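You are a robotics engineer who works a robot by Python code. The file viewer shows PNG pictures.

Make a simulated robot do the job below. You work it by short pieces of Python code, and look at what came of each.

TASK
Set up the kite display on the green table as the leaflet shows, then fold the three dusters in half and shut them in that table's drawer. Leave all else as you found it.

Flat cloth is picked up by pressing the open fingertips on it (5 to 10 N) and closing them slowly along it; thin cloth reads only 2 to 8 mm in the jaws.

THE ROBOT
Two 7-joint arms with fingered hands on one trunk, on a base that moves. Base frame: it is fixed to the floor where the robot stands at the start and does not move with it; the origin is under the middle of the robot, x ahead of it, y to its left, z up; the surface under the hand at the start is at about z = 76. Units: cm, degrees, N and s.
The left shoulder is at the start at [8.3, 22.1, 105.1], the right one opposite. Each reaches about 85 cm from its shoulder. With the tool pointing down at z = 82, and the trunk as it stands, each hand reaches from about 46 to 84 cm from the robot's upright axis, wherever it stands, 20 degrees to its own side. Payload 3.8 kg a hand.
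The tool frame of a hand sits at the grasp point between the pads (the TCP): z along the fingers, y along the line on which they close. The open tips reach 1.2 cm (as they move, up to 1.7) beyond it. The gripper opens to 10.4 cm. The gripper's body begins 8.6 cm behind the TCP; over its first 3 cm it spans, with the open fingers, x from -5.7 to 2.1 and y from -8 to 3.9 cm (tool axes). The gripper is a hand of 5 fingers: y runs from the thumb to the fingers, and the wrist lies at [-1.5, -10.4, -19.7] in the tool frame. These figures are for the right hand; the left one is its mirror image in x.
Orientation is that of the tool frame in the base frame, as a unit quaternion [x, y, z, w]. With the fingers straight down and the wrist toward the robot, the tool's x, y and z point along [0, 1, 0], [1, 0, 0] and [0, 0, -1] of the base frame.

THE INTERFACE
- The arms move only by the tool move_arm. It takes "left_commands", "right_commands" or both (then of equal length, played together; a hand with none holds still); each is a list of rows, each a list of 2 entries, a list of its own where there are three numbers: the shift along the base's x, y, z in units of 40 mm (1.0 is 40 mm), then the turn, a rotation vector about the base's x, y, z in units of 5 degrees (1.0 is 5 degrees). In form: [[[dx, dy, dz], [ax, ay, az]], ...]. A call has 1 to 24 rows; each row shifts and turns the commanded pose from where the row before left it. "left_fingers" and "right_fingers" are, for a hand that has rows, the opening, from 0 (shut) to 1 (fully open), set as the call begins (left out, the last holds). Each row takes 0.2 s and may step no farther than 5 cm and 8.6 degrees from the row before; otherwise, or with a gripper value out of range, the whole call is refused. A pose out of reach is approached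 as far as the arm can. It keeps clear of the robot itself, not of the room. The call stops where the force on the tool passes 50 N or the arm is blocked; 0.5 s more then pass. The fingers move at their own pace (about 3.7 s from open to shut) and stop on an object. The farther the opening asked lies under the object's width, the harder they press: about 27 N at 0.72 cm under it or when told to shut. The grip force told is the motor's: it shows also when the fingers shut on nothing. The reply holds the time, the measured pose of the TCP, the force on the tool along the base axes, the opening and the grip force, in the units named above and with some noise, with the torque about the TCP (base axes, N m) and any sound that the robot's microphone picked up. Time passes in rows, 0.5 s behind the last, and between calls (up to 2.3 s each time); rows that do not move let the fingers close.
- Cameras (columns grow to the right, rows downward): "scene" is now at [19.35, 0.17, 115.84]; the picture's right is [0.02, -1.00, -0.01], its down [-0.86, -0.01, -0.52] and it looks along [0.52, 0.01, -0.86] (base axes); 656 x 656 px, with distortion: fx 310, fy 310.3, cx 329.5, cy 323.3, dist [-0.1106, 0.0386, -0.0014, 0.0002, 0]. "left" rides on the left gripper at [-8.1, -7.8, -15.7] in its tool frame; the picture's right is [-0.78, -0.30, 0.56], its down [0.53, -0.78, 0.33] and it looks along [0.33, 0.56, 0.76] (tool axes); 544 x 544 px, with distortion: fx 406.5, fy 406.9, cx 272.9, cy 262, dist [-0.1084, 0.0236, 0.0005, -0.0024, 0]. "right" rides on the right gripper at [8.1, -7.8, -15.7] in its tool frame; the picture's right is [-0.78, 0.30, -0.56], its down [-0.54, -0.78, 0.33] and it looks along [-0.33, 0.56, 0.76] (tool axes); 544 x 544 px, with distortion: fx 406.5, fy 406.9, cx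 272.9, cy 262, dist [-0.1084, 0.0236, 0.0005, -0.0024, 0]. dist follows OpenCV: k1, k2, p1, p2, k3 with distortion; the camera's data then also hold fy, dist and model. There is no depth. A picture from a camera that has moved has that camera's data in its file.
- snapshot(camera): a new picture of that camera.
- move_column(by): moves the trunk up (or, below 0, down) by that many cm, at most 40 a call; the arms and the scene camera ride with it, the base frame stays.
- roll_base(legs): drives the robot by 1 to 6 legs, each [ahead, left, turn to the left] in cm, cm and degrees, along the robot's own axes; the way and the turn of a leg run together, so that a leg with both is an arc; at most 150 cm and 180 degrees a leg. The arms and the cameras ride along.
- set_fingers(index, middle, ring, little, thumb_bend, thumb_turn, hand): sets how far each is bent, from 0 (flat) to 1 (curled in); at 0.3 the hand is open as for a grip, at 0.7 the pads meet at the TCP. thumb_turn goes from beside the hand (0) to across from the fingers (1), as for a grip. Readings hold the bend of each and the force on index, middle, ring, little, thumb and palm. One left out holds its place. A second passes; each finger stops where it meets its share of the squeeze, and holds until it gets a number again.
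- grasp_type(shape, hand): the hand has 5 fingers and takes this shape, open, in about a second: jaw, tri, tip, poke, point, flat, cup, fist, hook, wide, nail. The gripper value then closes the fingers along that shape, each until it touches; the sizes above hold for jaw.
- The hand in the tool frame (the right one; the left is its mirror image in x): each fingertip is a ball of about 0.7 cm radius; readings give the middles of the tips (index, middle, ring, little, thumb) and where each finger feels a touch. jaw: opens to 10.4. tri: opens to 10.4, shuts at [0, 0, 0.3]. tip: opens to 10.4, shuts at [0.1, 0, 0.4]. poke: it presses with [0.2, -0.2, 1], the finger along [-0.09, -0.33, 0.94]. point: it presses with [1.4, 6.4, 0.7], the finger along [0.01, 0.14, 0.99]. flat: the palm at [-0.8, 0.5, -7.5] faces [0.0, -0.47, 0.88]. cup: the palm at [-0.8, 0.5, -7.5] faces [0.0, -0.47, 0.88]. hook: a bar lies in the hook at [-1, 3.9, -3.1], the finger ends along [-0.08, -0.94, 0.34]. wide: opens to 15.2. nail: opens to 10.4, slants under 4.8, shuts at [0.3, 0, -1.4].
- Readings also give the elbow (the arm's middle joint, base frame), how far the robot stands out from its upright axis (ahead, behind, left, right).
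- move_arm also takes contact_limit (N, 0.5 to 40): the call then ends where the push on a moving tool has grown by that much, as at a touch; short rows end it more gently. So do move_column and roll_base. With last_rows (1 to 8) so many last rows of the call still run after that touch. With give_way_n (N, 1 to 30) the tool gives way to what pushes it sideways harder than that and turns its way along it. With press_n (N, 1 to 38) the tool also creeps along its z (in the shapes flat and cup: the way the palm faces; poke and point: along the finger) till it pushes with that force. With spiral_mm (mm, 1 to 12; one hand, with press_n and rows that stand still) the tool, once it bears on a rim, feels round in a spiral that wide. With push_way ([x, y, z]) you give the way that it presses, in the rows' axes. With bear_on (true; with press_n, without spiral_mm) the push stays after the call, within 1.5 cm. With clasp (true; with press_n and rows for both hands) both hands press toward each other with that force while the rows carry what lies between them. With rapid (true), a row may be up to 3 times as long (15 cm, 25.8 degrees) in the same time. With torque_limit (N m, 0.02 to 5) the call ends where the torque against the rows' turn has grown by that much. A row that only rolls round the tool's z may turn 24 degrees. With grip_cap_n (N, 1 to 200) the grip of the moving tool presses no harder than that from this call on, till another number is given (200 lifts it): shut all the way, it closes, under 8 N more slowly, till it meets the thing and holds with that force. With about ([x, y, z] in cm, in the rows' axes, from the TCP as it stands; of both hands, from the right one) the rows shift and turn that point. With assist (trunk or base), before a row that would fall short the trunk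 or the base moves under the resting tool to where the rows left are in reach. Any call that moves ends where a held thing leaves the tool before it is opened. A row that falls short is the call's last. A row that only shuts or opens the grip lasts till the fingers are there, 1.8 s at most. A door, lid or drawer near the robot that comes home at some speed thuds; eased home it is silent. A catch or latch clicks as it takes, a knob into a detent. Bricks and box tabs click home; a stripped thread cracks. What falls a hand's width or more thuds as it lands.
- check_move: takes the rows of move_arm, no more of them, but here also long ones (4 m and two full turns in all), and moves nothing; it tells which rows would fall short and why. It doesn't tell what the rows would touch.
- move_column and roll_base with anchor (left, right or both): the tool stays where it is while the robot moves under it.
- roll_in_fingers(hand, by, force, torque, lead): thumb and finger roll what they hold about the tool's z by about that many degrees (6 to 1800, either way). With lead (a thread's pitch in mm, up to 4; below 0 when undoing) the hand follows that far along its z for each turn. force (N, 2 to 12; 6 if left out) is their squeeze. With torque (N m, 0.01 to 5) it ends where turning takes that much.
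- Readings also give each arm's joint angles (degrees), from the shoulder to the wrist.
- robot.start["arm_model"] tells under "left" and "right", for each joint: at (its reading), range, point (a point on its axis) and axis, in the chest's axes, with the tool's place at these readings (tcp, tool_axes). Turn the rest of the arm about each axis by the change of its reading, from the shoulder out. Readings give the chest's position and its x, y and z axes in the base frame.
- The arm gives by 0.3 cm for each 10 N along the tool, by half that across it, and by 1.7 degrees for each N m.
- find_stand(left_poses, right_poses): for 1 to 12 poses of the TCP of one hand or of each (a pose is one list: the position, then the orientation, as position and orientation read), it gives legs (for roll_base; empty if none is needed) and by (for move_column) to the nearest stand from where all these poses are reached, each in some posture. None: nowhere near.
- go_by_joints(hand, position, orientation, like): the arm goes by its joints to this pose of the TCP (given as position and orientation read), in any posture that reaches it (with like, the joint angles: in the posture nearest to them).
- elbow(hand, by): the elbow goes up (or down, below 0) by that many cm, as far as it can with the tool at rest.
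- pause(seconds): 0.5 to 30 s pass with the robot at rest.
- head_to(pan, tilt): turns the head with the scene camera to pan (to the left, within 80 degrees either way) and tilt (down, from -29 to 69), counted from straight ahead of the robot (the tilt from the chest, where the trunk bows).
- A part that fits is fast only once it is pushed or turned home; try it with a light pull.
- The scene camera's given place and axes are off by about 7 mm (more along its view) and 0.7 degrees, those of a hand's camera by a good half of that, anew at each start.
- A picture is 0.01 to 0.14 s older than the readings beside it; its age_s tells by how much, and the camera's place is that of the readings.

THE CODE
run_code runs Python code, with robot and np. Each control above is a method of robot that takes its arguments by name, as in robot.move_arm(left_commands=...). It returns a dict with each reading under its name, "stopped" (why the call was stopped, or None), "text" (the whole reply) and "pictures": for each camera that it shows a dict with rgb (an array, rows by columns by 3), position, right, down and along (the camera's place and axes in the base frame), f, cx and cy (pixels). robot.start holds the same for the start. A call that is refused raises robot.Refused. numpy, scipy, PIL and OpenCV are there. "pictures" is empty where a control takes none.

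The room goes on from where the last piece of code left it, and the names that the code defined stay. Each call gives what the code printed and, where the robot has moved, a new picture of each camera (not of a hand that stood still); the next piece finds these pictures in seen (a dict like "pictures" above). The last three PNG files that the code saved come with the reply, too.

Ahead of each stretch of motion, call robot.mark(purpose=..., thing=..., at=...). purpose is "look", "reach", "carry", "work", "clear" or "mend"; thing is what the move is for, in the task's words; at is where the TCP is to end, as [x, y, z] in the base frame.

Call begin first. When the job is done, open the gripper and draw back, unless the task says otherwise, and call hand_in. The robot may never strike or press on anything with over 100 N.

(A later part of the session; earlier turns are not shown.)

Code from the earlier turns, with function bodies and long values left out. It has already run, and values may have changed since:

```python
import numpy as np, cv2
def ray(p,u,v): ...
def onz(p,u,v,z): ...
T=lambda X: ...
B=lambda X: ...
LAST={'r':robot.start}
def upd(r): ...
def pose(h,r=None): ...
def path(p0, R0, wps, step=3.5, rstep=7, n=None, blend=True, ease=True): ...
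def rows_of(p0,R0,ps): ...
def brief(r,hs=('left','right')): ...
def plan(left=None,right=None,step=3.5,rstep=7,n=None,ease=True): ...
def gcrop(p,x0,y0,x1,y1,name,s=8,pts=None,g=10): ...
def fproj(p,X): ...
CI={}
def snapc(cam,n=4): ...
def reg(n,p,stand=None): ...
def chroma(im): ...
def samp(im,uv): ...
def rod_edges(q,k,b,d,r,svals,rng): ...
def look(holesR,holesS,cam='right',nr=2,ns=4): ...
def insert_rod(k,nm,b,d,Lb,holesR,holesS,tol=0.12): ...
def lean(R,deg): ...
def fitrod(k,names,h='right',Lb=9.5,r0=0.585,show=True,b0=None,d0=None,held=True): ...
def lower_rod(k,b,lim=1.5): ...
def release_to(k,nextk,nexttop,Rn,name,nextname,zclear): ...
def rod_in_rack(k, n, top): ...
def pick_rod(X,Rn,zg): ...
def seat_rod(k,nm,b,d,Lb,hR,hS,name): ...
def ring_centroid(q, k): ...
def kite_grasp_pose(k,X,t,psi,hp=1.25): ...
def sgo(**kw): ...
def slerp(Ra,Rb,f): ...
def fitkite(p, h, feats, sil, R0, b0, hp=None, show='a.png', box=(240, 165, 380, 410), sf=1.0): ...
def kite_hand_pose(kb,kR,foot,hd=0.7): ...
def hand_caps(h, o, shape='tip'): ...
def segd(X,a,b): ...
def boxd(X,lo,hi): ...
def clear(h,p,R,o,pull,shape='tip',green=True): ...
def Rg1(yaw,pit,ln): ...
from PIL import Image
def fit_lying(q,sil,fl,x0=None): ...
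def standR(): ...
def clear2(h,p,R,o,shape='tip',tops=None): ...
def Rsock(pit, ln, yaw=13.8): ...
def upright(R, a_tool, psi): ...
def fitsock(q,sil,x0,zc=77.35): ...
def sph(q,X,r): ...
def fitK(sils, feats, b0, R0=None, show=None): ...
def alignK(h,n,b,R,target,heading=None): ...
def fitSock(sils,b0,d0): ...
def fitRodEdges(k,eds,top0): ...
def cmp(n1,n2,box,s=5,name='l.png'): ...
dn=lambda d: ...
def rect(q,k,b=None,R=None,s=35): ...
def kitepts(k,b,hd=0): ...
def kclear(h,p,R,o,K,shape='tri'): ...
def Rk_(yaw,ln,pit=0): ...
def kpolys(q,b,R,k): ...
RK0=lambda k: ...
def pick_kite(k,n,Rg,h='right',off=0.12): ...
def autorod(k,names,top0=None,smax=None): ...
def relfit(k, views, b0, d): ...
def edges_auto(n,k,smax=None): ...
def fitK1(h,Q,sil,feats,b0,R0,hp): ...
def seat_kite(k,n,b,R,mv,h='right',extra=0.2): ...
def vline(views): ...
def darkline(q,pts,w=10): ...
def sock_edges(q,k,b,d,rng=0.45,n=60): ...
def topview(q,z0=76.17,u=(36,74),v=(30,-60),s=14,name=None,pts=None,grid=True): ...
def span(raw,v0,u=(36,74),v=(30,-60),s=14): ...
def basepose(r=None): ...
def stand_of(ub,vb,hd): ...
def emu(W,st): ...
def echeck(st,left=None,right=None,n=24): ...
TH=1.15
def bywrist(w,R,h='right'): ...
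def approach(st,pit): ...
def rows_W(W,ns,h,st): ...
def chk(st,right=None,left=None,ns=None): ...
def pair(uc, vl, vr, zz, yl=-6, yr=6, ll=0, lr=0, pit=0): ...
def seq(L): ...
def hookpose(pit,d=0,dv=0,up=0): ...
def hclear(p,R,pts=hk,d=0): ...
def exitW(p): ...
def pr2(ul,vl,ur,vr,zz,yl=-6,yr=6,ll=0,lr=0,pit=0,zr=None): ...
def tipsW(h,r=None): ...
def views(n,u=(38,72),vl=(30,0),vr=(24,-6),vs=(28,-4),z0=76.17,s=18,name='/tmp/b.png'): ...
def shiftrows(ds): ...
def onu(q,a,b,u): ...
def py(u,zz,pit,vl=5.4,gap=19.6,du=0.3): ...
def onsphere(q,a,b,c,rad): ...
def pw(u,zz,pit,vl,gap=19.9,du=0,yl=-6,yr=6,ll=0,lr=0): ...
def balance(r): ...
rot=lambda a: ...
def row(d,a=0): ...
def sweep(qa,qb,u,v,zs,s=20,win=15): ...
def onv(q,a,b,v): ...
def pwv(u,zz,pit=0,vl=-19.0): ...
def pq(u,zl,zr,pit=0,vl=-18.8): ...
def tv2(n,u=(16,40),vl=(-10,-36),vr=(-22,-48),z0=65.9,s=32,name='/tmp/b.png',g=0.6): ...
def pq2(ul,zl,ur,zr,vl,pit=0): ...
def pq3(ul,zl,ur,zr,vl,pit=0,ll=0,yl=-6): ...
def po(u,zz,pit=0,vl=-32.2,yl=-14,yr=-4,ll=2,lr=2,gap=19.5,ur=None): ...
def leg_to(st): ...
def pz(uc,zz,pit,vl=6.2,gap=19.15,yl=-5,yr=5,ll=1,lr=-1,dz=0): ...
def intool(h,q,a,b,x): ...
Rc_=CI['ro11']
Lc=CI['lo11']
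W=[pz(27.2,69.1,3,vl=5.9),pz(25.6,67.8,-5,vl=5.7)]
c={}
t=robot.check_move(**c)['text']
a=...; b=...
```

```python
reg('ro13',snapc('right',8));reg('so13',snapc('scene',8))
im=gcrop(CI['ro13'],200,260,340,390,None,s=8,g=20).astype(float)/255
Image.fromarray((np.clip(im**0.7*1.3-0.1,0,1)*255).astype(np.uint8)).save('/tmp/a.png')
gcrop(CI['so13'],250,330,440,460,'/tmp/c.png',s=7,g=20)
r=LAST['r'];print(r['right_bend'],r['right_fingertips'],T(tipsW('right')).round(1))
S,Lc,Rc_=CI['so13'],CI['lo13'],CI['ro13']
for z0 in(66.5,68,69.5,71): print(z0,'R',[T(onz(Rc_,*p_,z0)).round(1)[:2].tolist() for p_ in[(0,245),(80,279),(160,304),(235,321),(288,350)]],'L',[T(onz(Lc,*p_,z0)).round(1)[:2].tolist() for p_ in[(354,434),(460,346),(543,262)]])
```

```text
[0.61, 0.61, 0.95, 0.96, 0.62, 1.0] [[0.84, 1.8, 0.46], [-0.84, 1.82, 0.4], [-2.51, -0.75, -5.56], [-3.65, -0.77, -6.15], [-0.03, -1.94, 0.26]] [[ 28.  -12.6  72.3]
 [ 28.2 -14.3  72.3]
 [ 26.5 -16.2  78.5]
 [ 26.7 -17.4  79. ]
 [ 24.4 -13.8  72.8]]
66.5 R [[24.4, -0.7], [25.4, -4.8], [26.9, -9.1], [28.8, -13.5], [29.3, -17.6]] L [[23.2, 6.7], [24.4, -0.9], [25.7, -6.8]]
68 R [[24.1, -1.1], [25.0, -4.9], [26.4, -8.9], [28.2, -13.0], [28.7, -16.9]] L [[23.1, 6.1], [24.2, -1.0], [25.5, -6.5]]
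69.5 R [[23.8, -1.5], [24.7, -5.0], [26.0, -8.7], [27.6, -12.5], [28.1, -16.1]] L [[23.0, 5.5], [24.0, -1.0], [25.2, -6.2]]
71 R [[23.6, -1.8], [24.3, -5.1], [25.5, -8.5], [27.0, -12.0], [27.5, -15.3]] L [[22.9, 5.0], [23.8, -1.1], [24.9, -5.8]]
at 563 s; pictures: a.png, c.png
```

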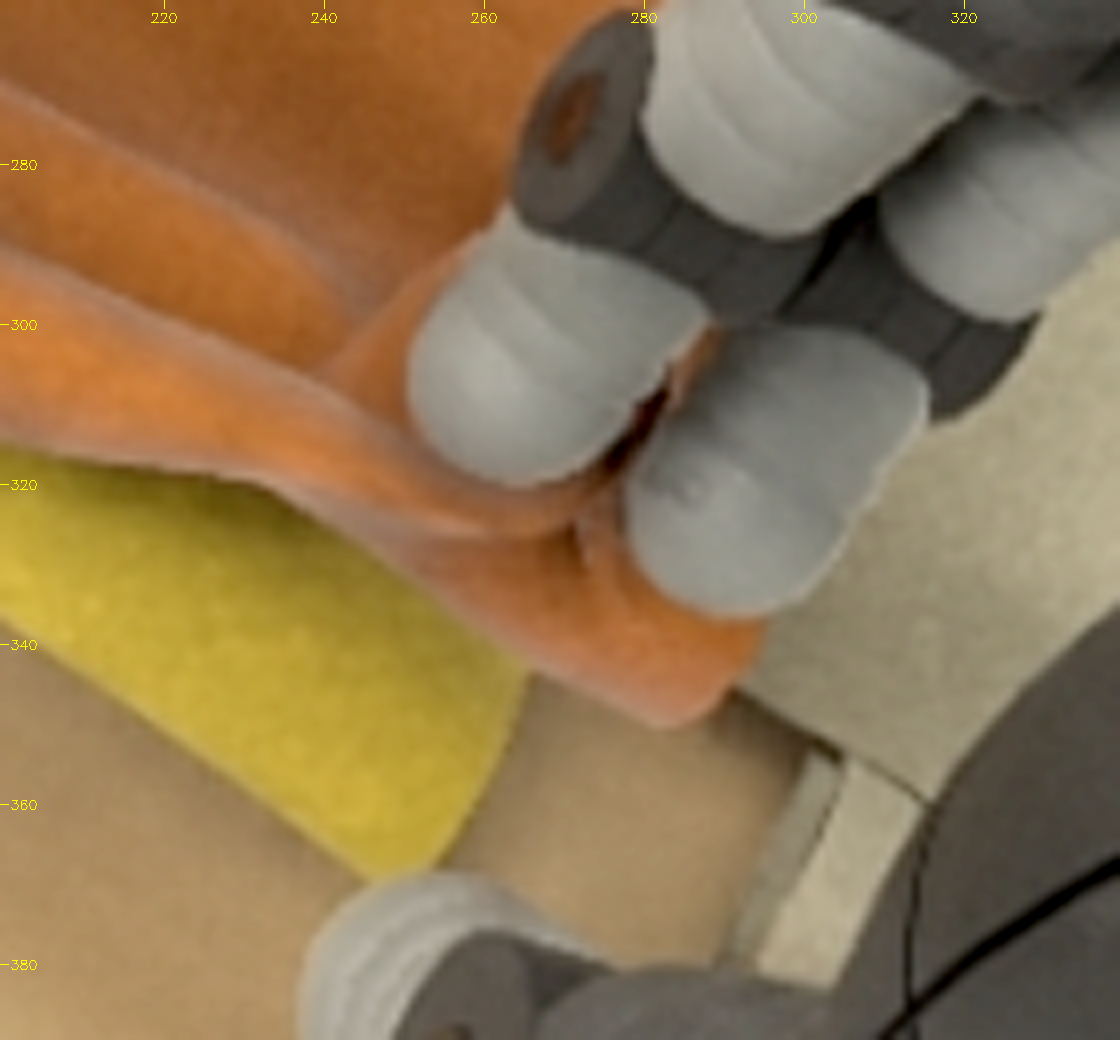

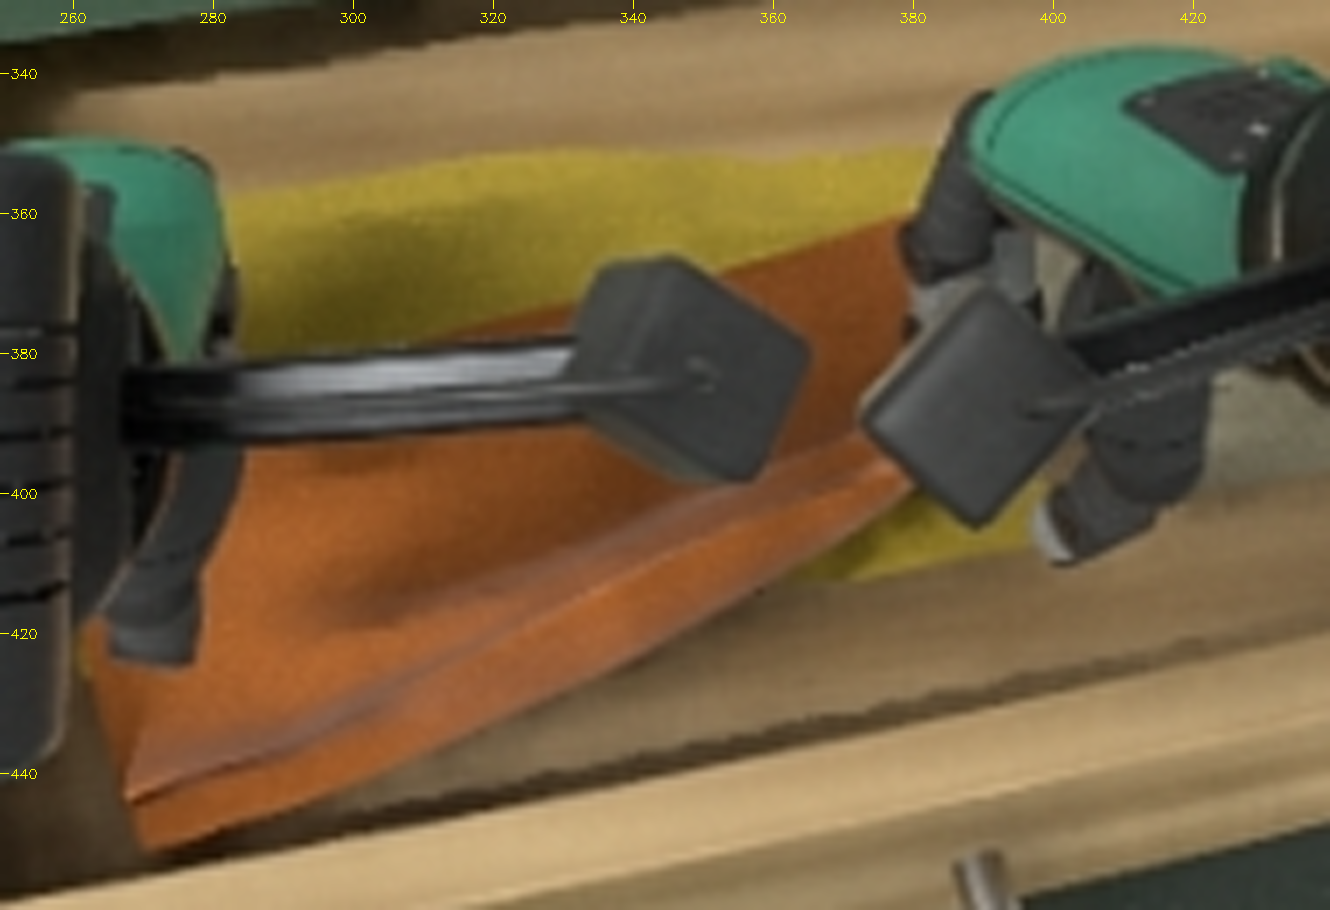

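```python
tgt=(B([25.3,-13.6,68.2]),Rk_(TH+5,-1,-9))
robot.mark(purpose='mend',thing='orange duster',at=tgt[0].round(1).tolist())
r=sgo(right=[(B([25.6,-13.6,70.5]),Rk_(TH+5,-1,-8)),tgt],n=5)
if r is not None and not r['stopped']:
    r=upd(robot.set_fingers(index=0.71,middle=0.57,hand='right'));brief(r,['right']);print(r['right_fingertips'],r['right_bend'])
    reg('ro14',snapc('right',4))
    im=gcrop(CI['ro14'],140,230,360,420,None,s=5,g=20).astype(float)/255
    Image.fromarray((np.clip(im**0.7*1.3-0.1,0,1)*255).astype(np.uint8)).save('/tmp/a.png')
```

```text
t 564.6 stopped: None
  * right joints allow a turn about the tool's z of [100.0, -230.0]
  right T [ 25.26 -13.63  68.2 ] F(T) [-0.11 -0.28  0.1 ] M [0.02, 0.02, 0.01] w 2.24 g 0.0 ff [0.0, 0.1, 0.0, 0.0, 0.0, 0.0] 
     q [44.0, 77.3, -64.2, 139.0, 30.1, -63.0, 67.6] elb [  2.22 -43.76  98.11]
t 565.7 stopped: None
  * left_mean force [-0.96, -0.39, 0.61]
  * right_mean force [-0.07, -0.17, 0.11]
  right T [ 25.26 -13.61  68.23] F(T) [-0.17 -0.15  0.1 ] M [0.02, 0.02, 0.0] w 1.23 g 0.0 ff [0.0, 0.1, 0.1, 0.1, 0.1, 0.0] 
     q [44.0, 77.4, -64.2, 139.1, 30.1, -63.0, 67.6] elb [  2.22 -43.76  98.11]
[[0.62, 0.73, 0.36], [-1.12, 2.52, 0.43], [-2.51, -0.75, -5.56], [-3.65, -0.77, -6.15], [-0.04, -1.91, 0.33]] [0.7, 0.56, 0.95, 0.96, 0.62, 1.0]
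at 566 s; pictures: scene, right, a.png
```

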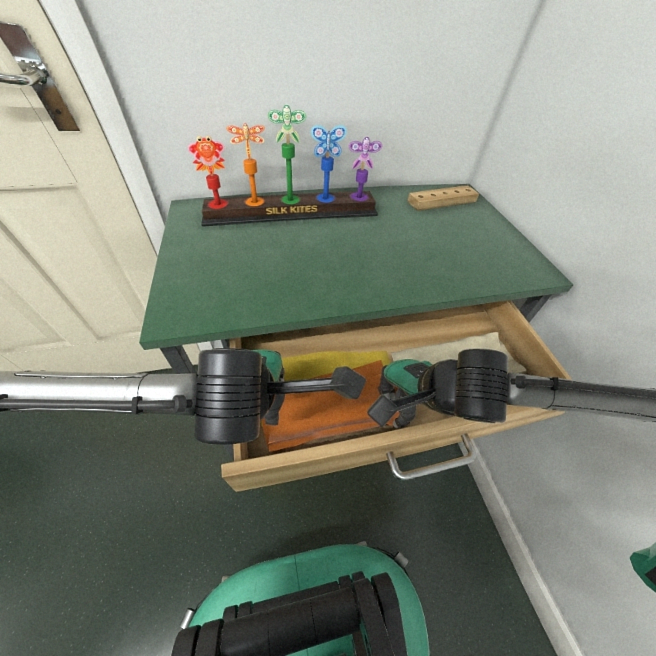

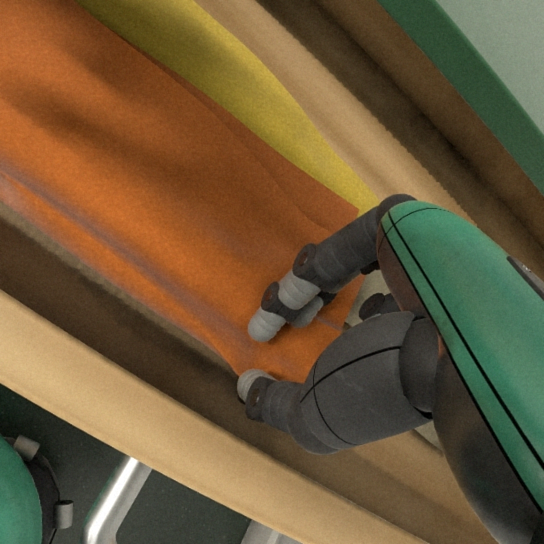

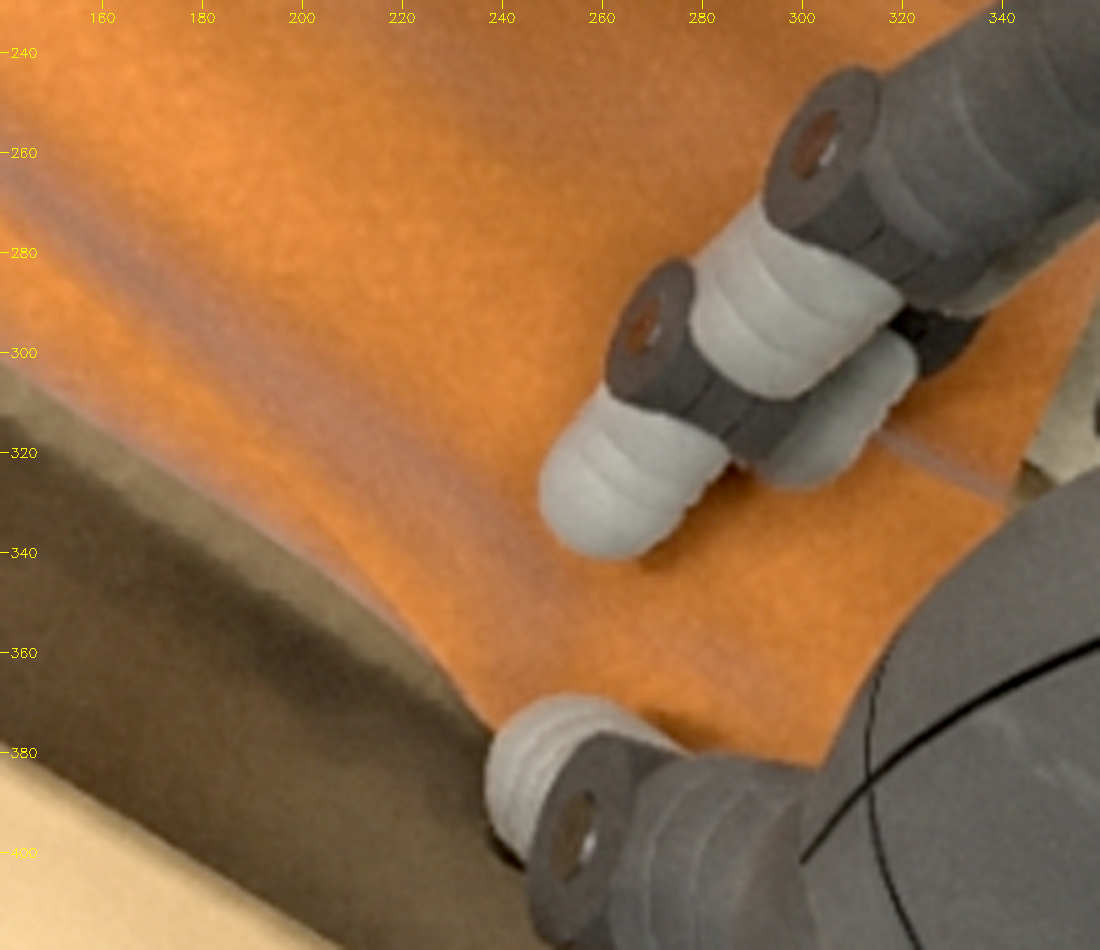

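```python
Rw=[(B([25.5,-13.7,71]),Rk_(TH+5,-1,-8)),(B([29.5,-18.0,74.0]),Rk_(TH+2,0,0))]
Lw=[(B([28,6.5,78]),Rk_(TH-4,1,-3)),(B([29.5,14,85]),Rk_(TH+2,1,4))]
robot.mark(purpose='clear',thing='orange duster',at=Rw[-1][0].round(1).tolist())
r=sgo(left=Lw,right=Rw,n=7)
for c_,k in (('scene','s'),('right','r'),('left','l')): reg(k+'o15',snapc(c_,6))
ims=[topview(CI[k+'o15'],z0=66.4,u=(18,44),v=v,s=24)[0] for k,v in (('l',(13,-19)),('r',(2,-32)))]
im=np.hstack(ims).astype(float)/255;Image.fromarray((np.clip(im**0.7*1.3-0.1,0,1)*255).astype(np.uint8)).save('/tmp/b.png')
topview(CI['so15'],z0=66.4,u=(18,44),v=(13,-30),s=30,name='/tmp/c.png')
```

```text
t 567.6 stopped: None
  * left joints allow a turn about the tool's z of [260.0, -70.0]
  * right joints allow a turn about the tool's z of [60.0, -230.0]
  left T [29.51 14.02 85.1 ] F(T) [-0.8  -0.12  0.5 ] M [0.05, -0.05, 0.02] w 2.59 g 0.1 ff [0.0, 0.0, 0.0, 0.1, 0.0, 0.0] 
     q [99.2, 47.3, -88.0, 141.5, 45.0, -93.9, 93.7] elb [ 16.12  48.25 103.28]
  right T [ 29.55 -17.97  74.01] F(T) [-0.2  -0.24  0.  ] M [0.03, 0.01, 0.01] w 1.03 g 0.0 ff [0.1, 0.0, 0.0, 0.0, 0.0, 0.0] 
     q [47.2, 87.9, -58.7, 141.6, 32.1, -57.5, 68.9] elb [ -0.1  -45.   103.11]
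at 568 s; pictures: scene, right, left, b.png, c.png
```

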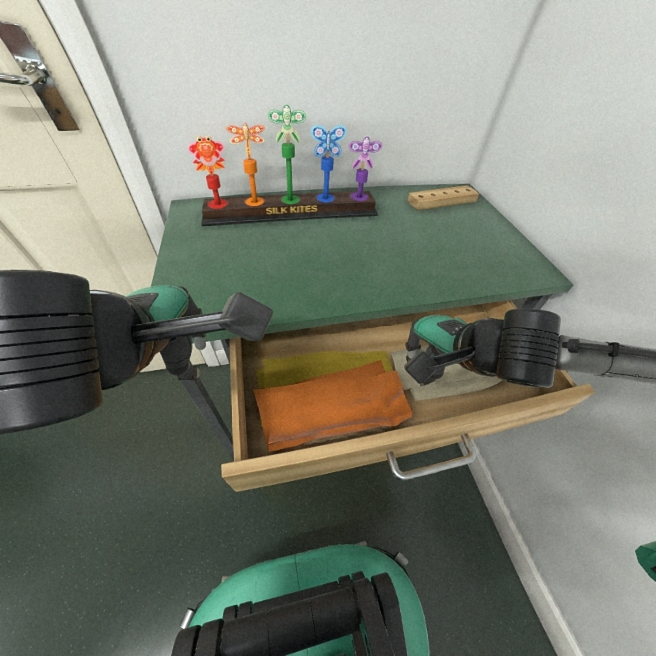

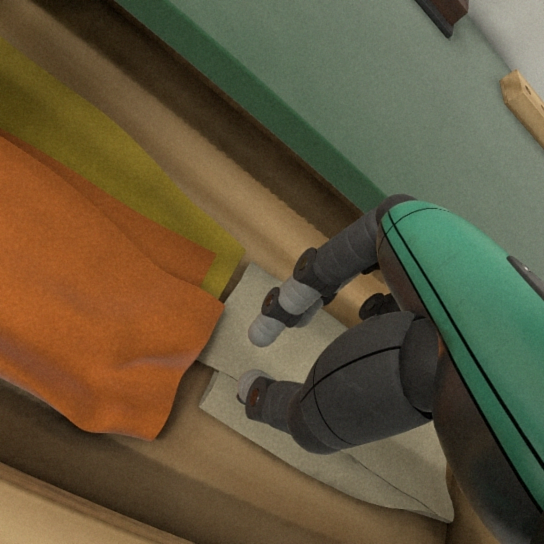

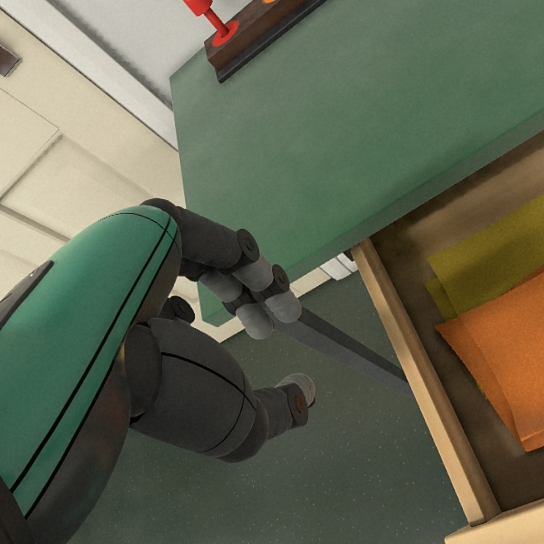

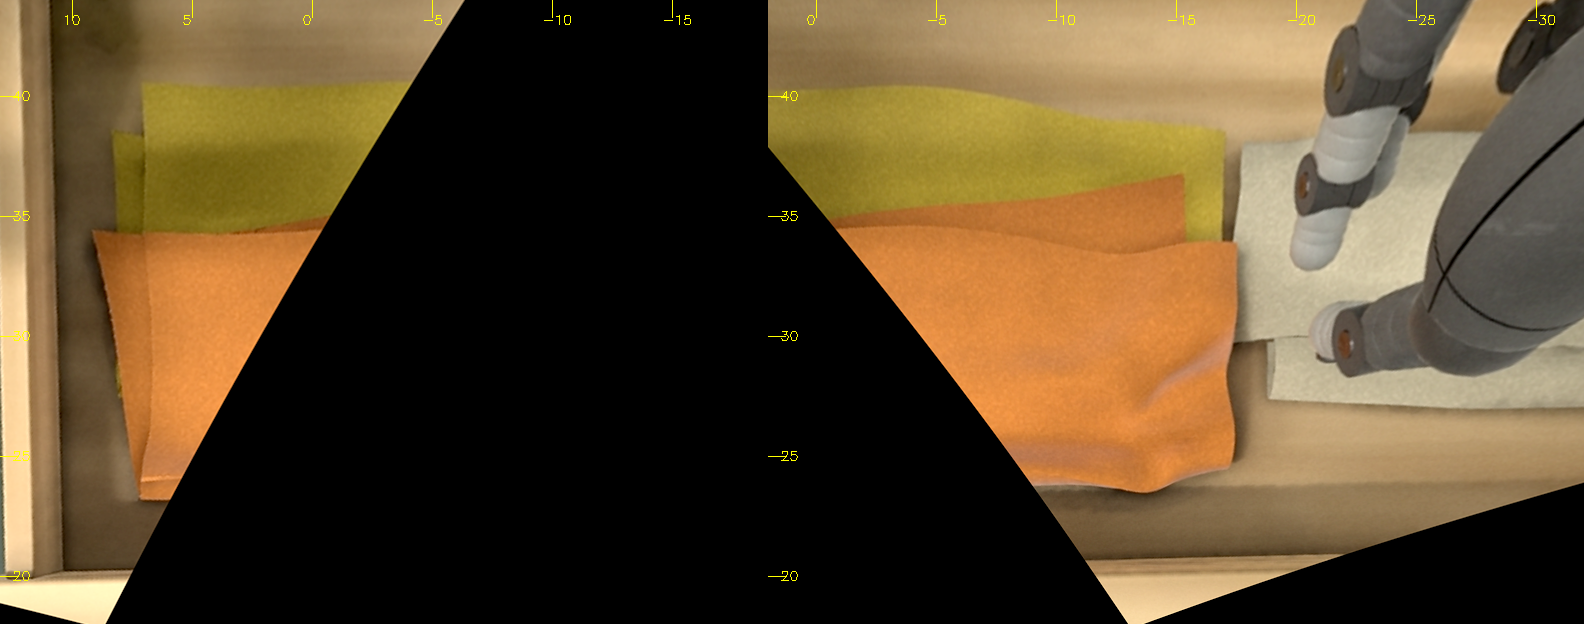

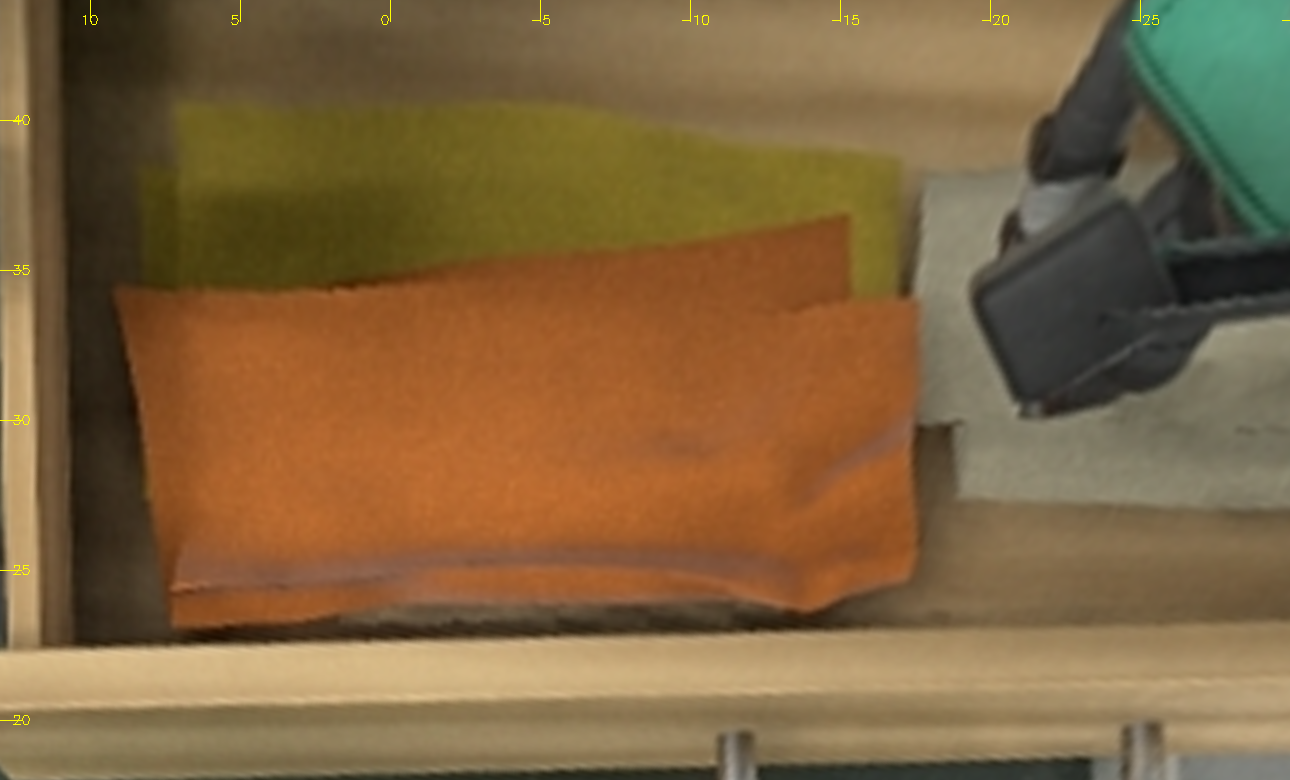

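```python
Rc_=CI['ro15'];S=CI['so15']
im=gcrop(Rc_,160,250,300,430,None,s=7,g=20).astype(float)/255
Image.fromarray((np.clip(im**0.8*1.4-0.15,0,1)*255).astype(np.uint8)).save('/tmp/a.png')
for nm,px in dict(edge_or=(196,360),edge_low=(217,371),lowcorner=(199,406),crease=(249,262),orcorner=(223,304),orwave=(183,375)).items():
    print(nm,[T(onz(Rc_,*px,z0)).round(2).tolist() for z0 in(65.9,66.5,67.2)])
for nm,px in dict(edge_or=(403.7,390.5),lowcorner=(415,399.5)).items(): print('S',nm,T(onz(S,*px,66.0)).round(1))
def pk(u,v,zz,pit=10,yaw=2,lean=0):
    R=Rk_(TH+yaw,lean,pit);return B([u,v,zz])-R@np.array([0.26,0.03,0.34]),R   # pose that puts the poke tip's middle there
for pit in (10,5):
    print(robot.check_move(**plan(right=[pk(31,-18.2,68,pit),pk(31,-18.2,66.5,pit),pk(28.2,-18.6,66.5,pit),pk(28.4,-18.6,72,pit)],n=10))['text'].split('\nright fingertips')[0][:300])
```

```text
edge_or [[29.89, -17.6, 65.9], [29.69, -17.4, 66.5], [29.44, -17.17, 67.2]]
edge_low [[30.01, -19.17, 65.9], [29.79, -18.93, 66.5], [29.55, -18.66, 67.2]]
lowcorner [[27.56, -19.06, 65.9], [27.42, -18.83, 66.5], [27.24, -18.56, 67.2]]
crease [[38.22, -17.85, 65.9], [37.79, -17.65, 66.5], [37.3, -17.42, 67.2]]
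orcorner [[34.17, -17.53, 65.9], [33.85, -17.33, 66.5], [33.48, -17.11, 67.2]]
orwave [[28.68, -17.29, 65.9], [28.5, -17.1, 66.5], [28.29, -16.88, 67.2]]
S edge_or [ 29.8 -17.7  66. ]
S lowcorner [ 27.7 -19.2  66. ]
right hand would fall short: row 10 (row 10: joint 4 at its end (1 is at the shoulder); short by 0.4 cm and 0.0 degrees; the last pose is in reach with the trunk moved by 5.0 cm; with assist the robot looks for a place from which the rows are in reach)
every row is in reach
at 568 s; pictures: scene, a.png
```

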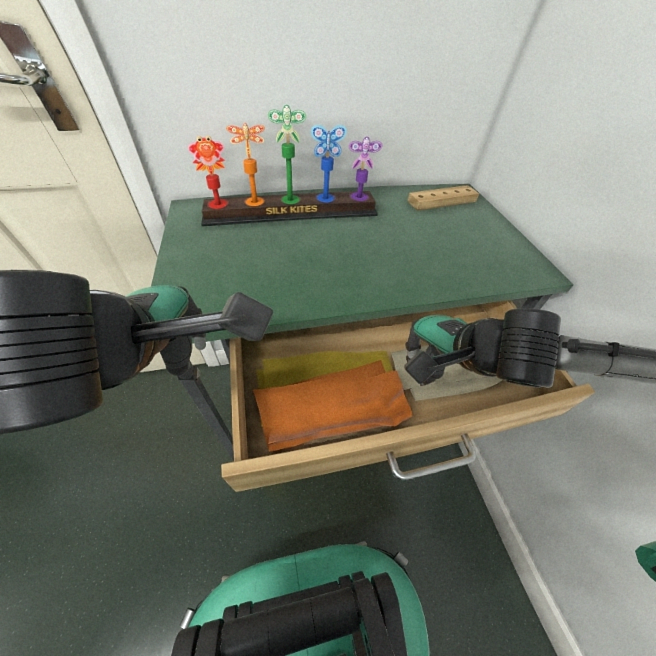

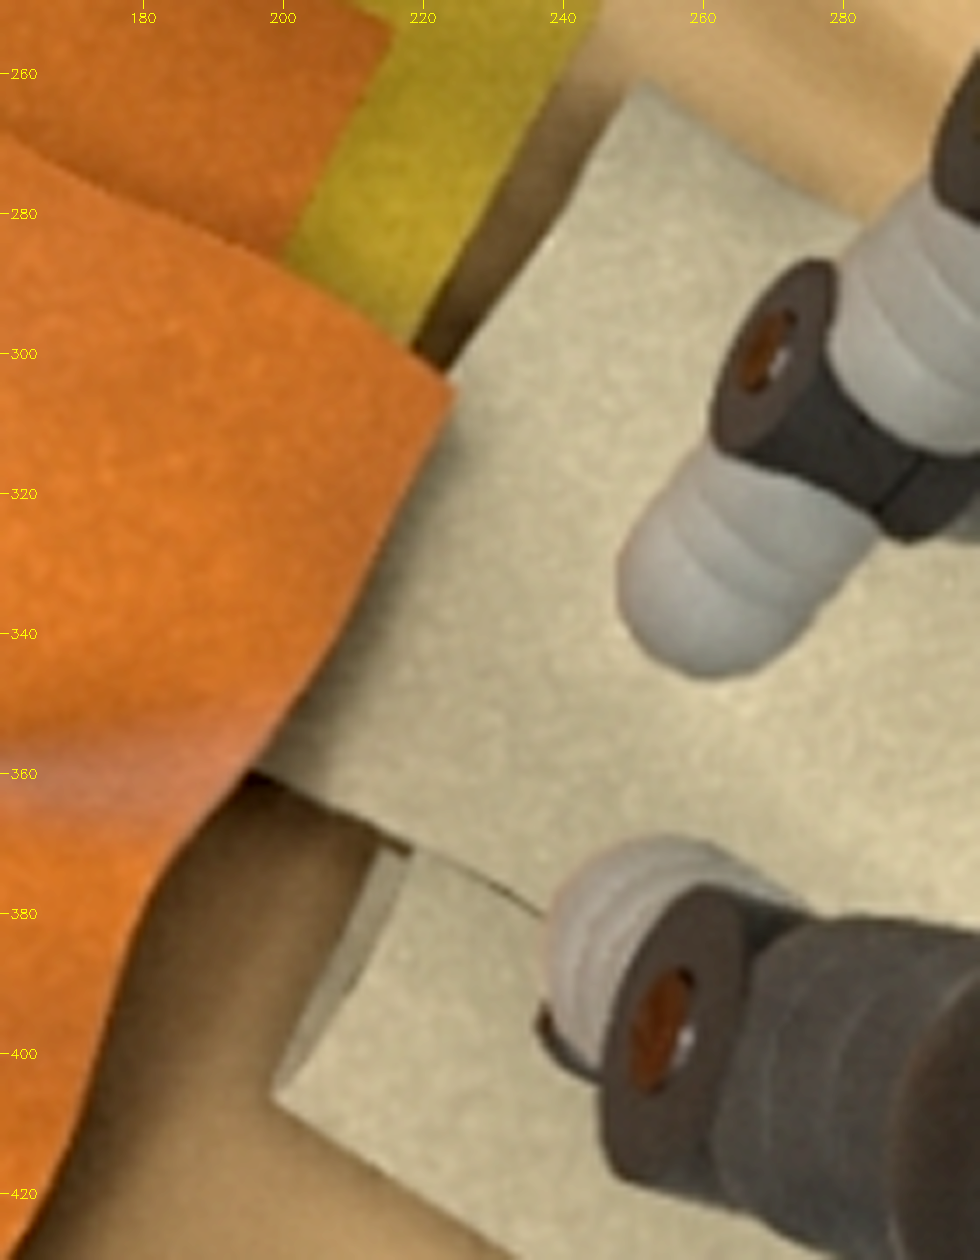

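```python
def mont(names,name,cols=3):
    ims=[]
    for n in names:
        im=CI[n]['rgb'][:544,:544].copy() if n[0]!='s' else cv2.resize(CI[n]['rgb'][150:450,280:580],(544,544),interpolation=cv2.INTER_CUBIC)
        cv2.putText(im,n,(8,24),0,0.8,(255,0,0),2);ims.append(im)
    while len(ims)%cols: ims.append(ims[0]*0)
    Image.fromarray(np.vstack([np.hstack(ims[i:i+cols]) for i in range(0,len(ims),cols)])).save(name)
mont(['s31','l31','r31','s32','l32','r32'],'/tmp/a.png')
mont(['l33','l34','l35','r33','r34','r35'],'/tmp/b.png')
mont(['l36','l37','l38','r36','r37','r38'],'/tmp/c.png')
```

```text
at 568 s; pictures: a.png, b.png, c.png
```

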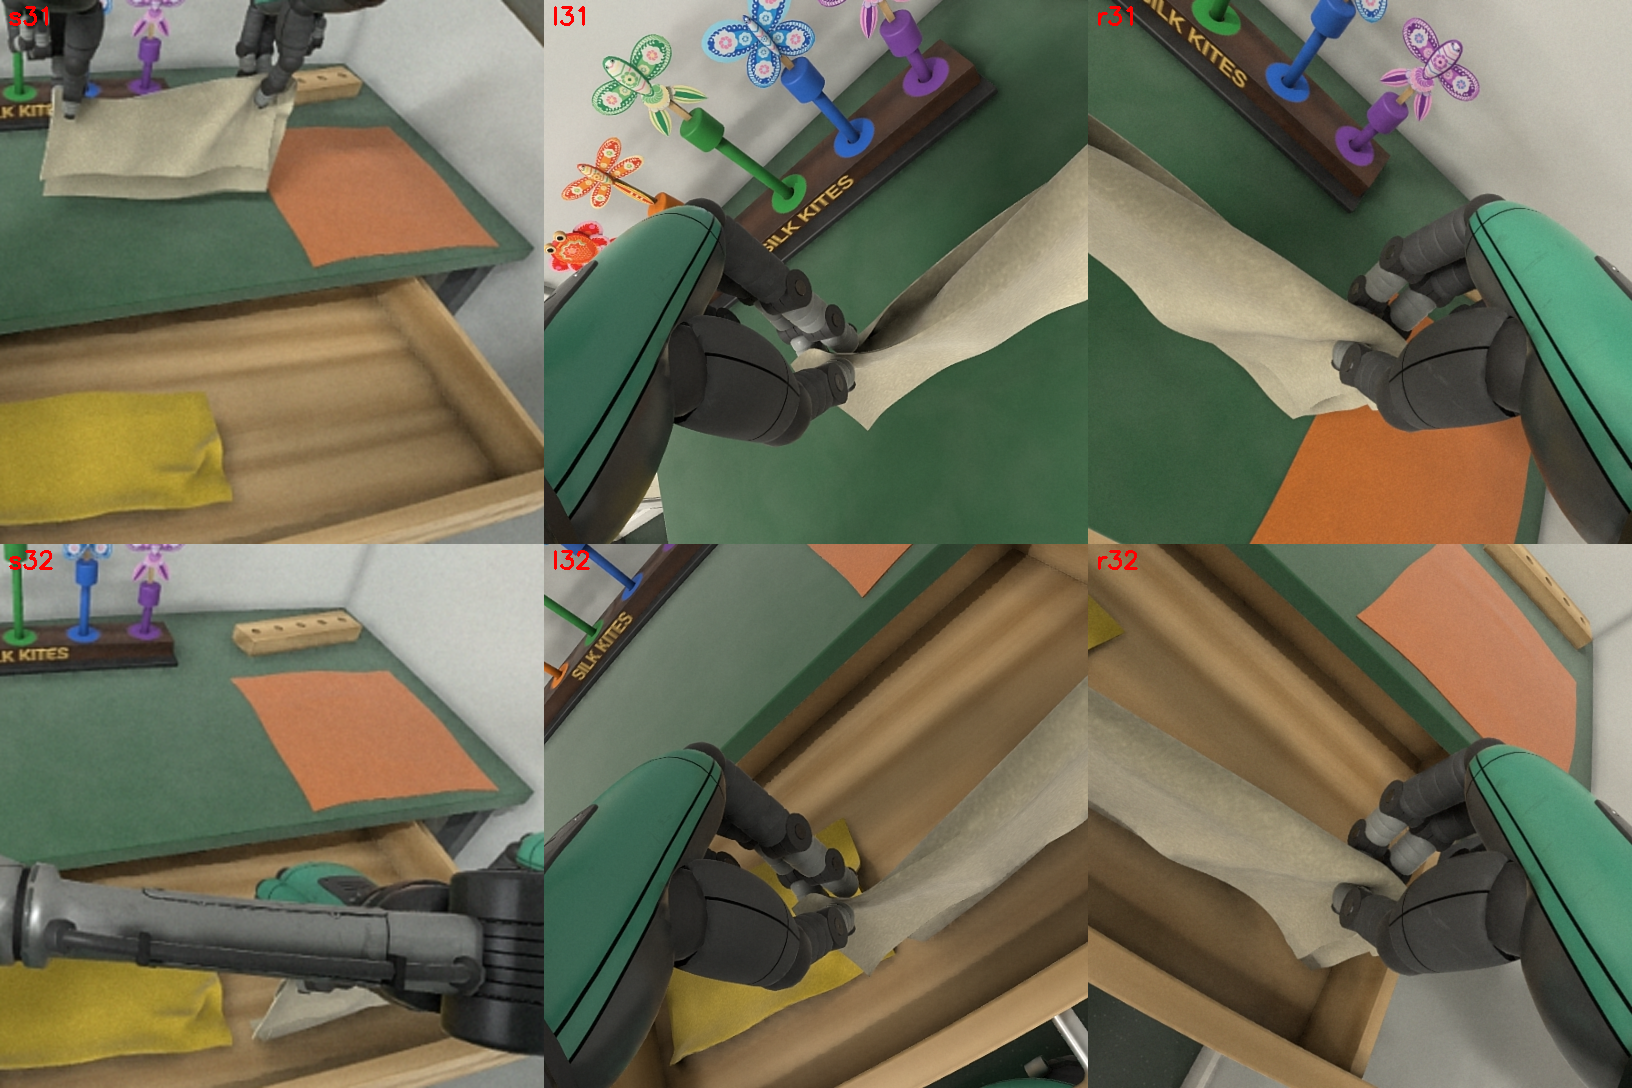

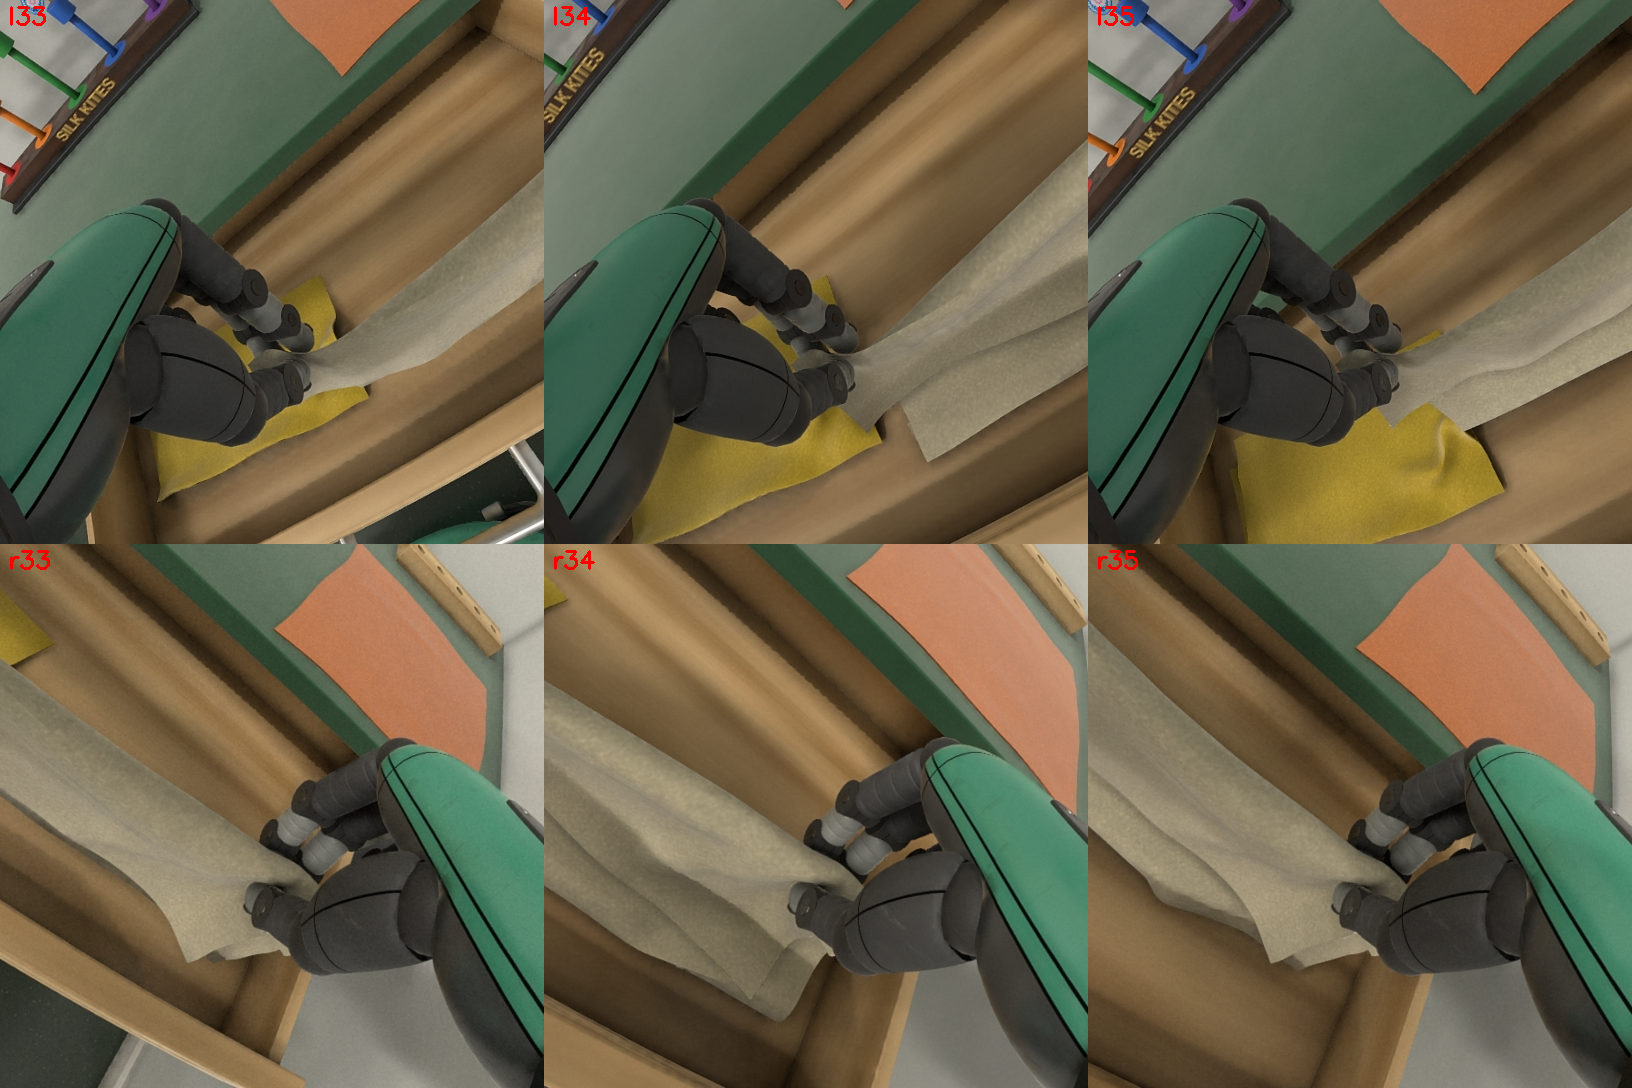

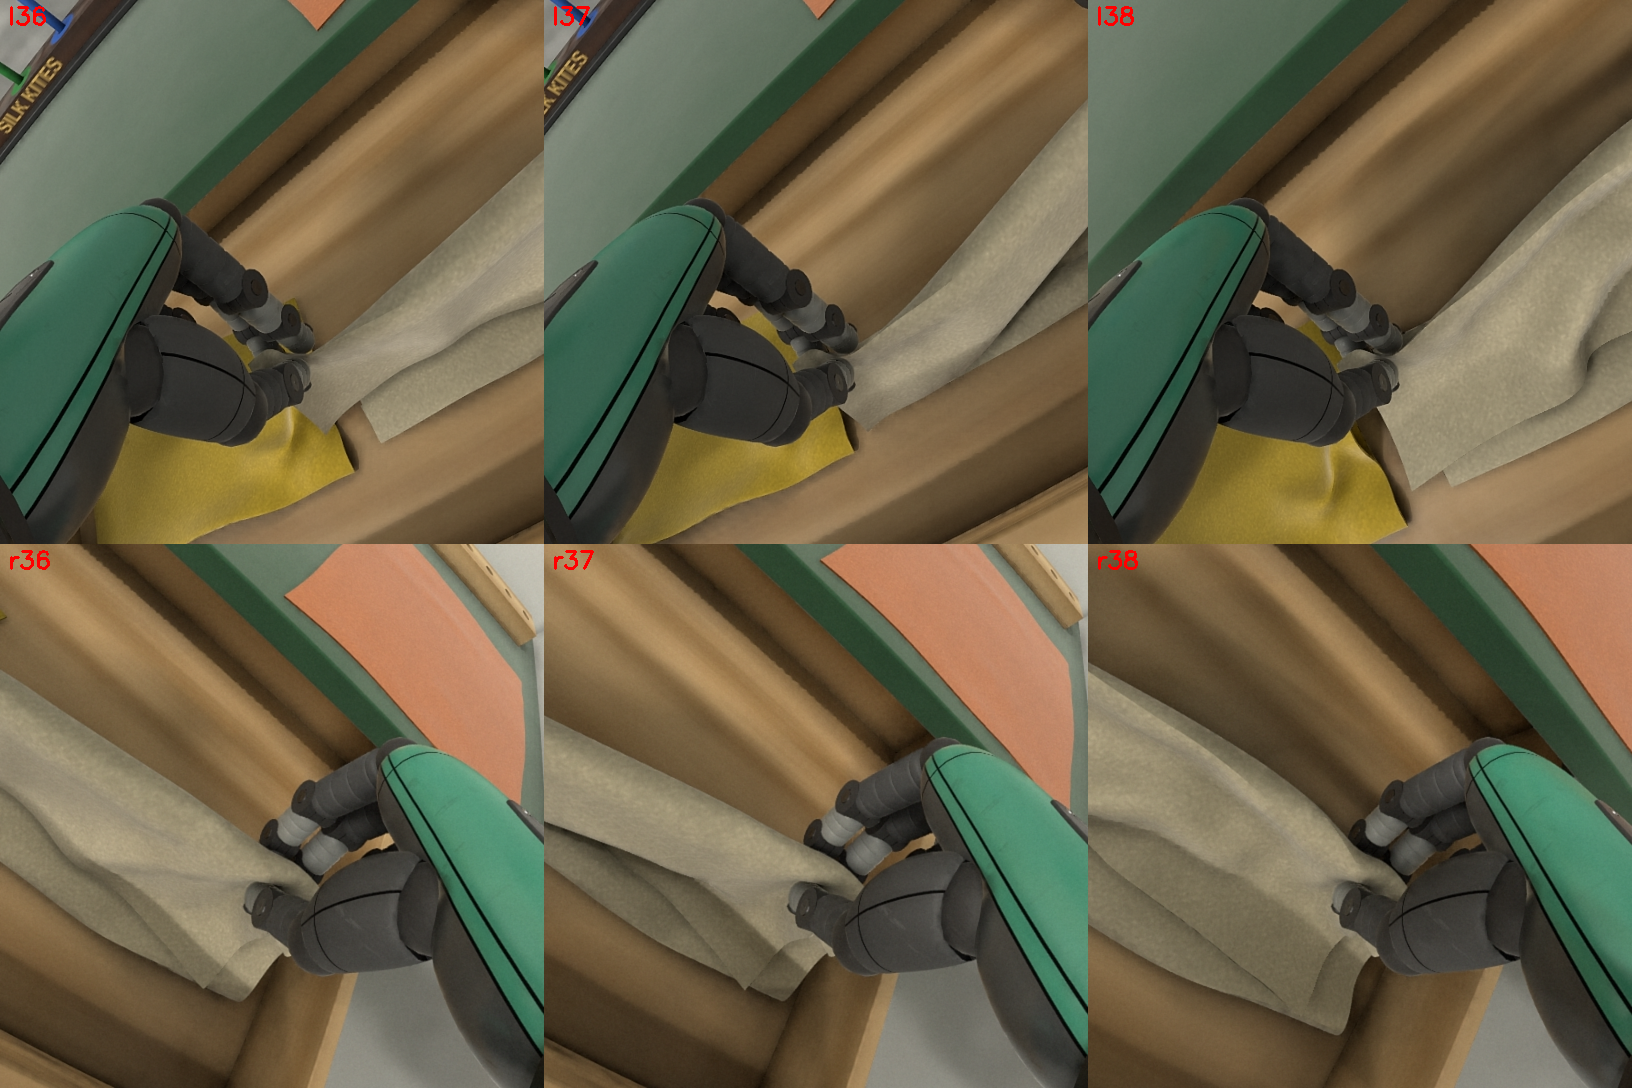

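```python
PIT,LEAN=8,-6
t=robot.check_move(**plan(right=[pk(30.9,-18.25,68,PIT,2,LEAN),pk(30.9,-18.25,66.4,PIT,2,LEAN),pk(28.0,-18.6,66.4,PIT,2,LEAN),pk(28.2,-18.6,69,PIT,2,LEAN)],n=12))['text'];print(t.split('\nright fingertips')[0][:300])
if t.startswith('every'):
    robot.mark(purpose='mend',thing='white duster',at=pk(30.9,-18.25,66.6,PIT,2,LEAN)[0].round(1).tolist())
    r=upd(robot.grasp_type(shape='poke',hand='right'));print(r['right_fingertips'],r['right_bend'])
    tip0=np.array(r['right_fingertips'][0])
    def pk(u,v,zz,pit=PIT,yaw=2,lean=LEAN):
        R=Rk_(TH+yaw,lean,pit);return B([u,v,zz])-R@tip0,R
    r=sgo(right=[pk(30.9,-18.25,68.0)],n=5)
    print(T(tipsW('right')).round(2))
    reg('ro16',snapc('right',6))
    pts=fproj(CI['ro16'],B(np.array([[30.9,-18.25,66.3],[28.3,-18.6,66.3]])))
    im=gcrop(CI['ro16'],140,240,360,460,None,s=5,g=20,pts=pts).astype(float)/255
    Image.fromarray((np.clip(im**0.8*1.4-0.15,0,1)*255).astype(np.uint8)).save('/tmp/a.png')
```

```text
every row is in reach
[[0.21, 0.57, 0.48], [-0.92, -0.28, -4.22], [-2.48, -0.63, -5.02], [-3.94, -0.88, -5.53], [1.06, 0.15, -4.0]] [0.67, 0.9, 0.92, 0.92, 1.0, 0.95]
t 570.7 stopped: None
  * right joints allow a turn about the tool's z of [110.0, -20.0]
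  right T [ 30.27 -18.53  68.34] F(T) [-0.05 -0.41  0.1 ] M [0.03, 0.02, 0.02] w 0.0 g 0.1 ff [0.0, 0.1, 0.0, 0.0, 0.0, 0.1] 
     q [38.5, 88.0, -65.1, 134.6, 6.0, -40.7, 87.6] elb [ -0.63 -45.01 102.4 ]
[[ 30.3  -18.27  68.06]
 [ 29.34 -20.01  72.8 ]
 [ 29.08 -21.67  73.42]
 [ 28.87 -23.06  73.93]
 [ 29.41 -18.43  72.44]]
at 571 s; pictures: scene, right, a.png
```

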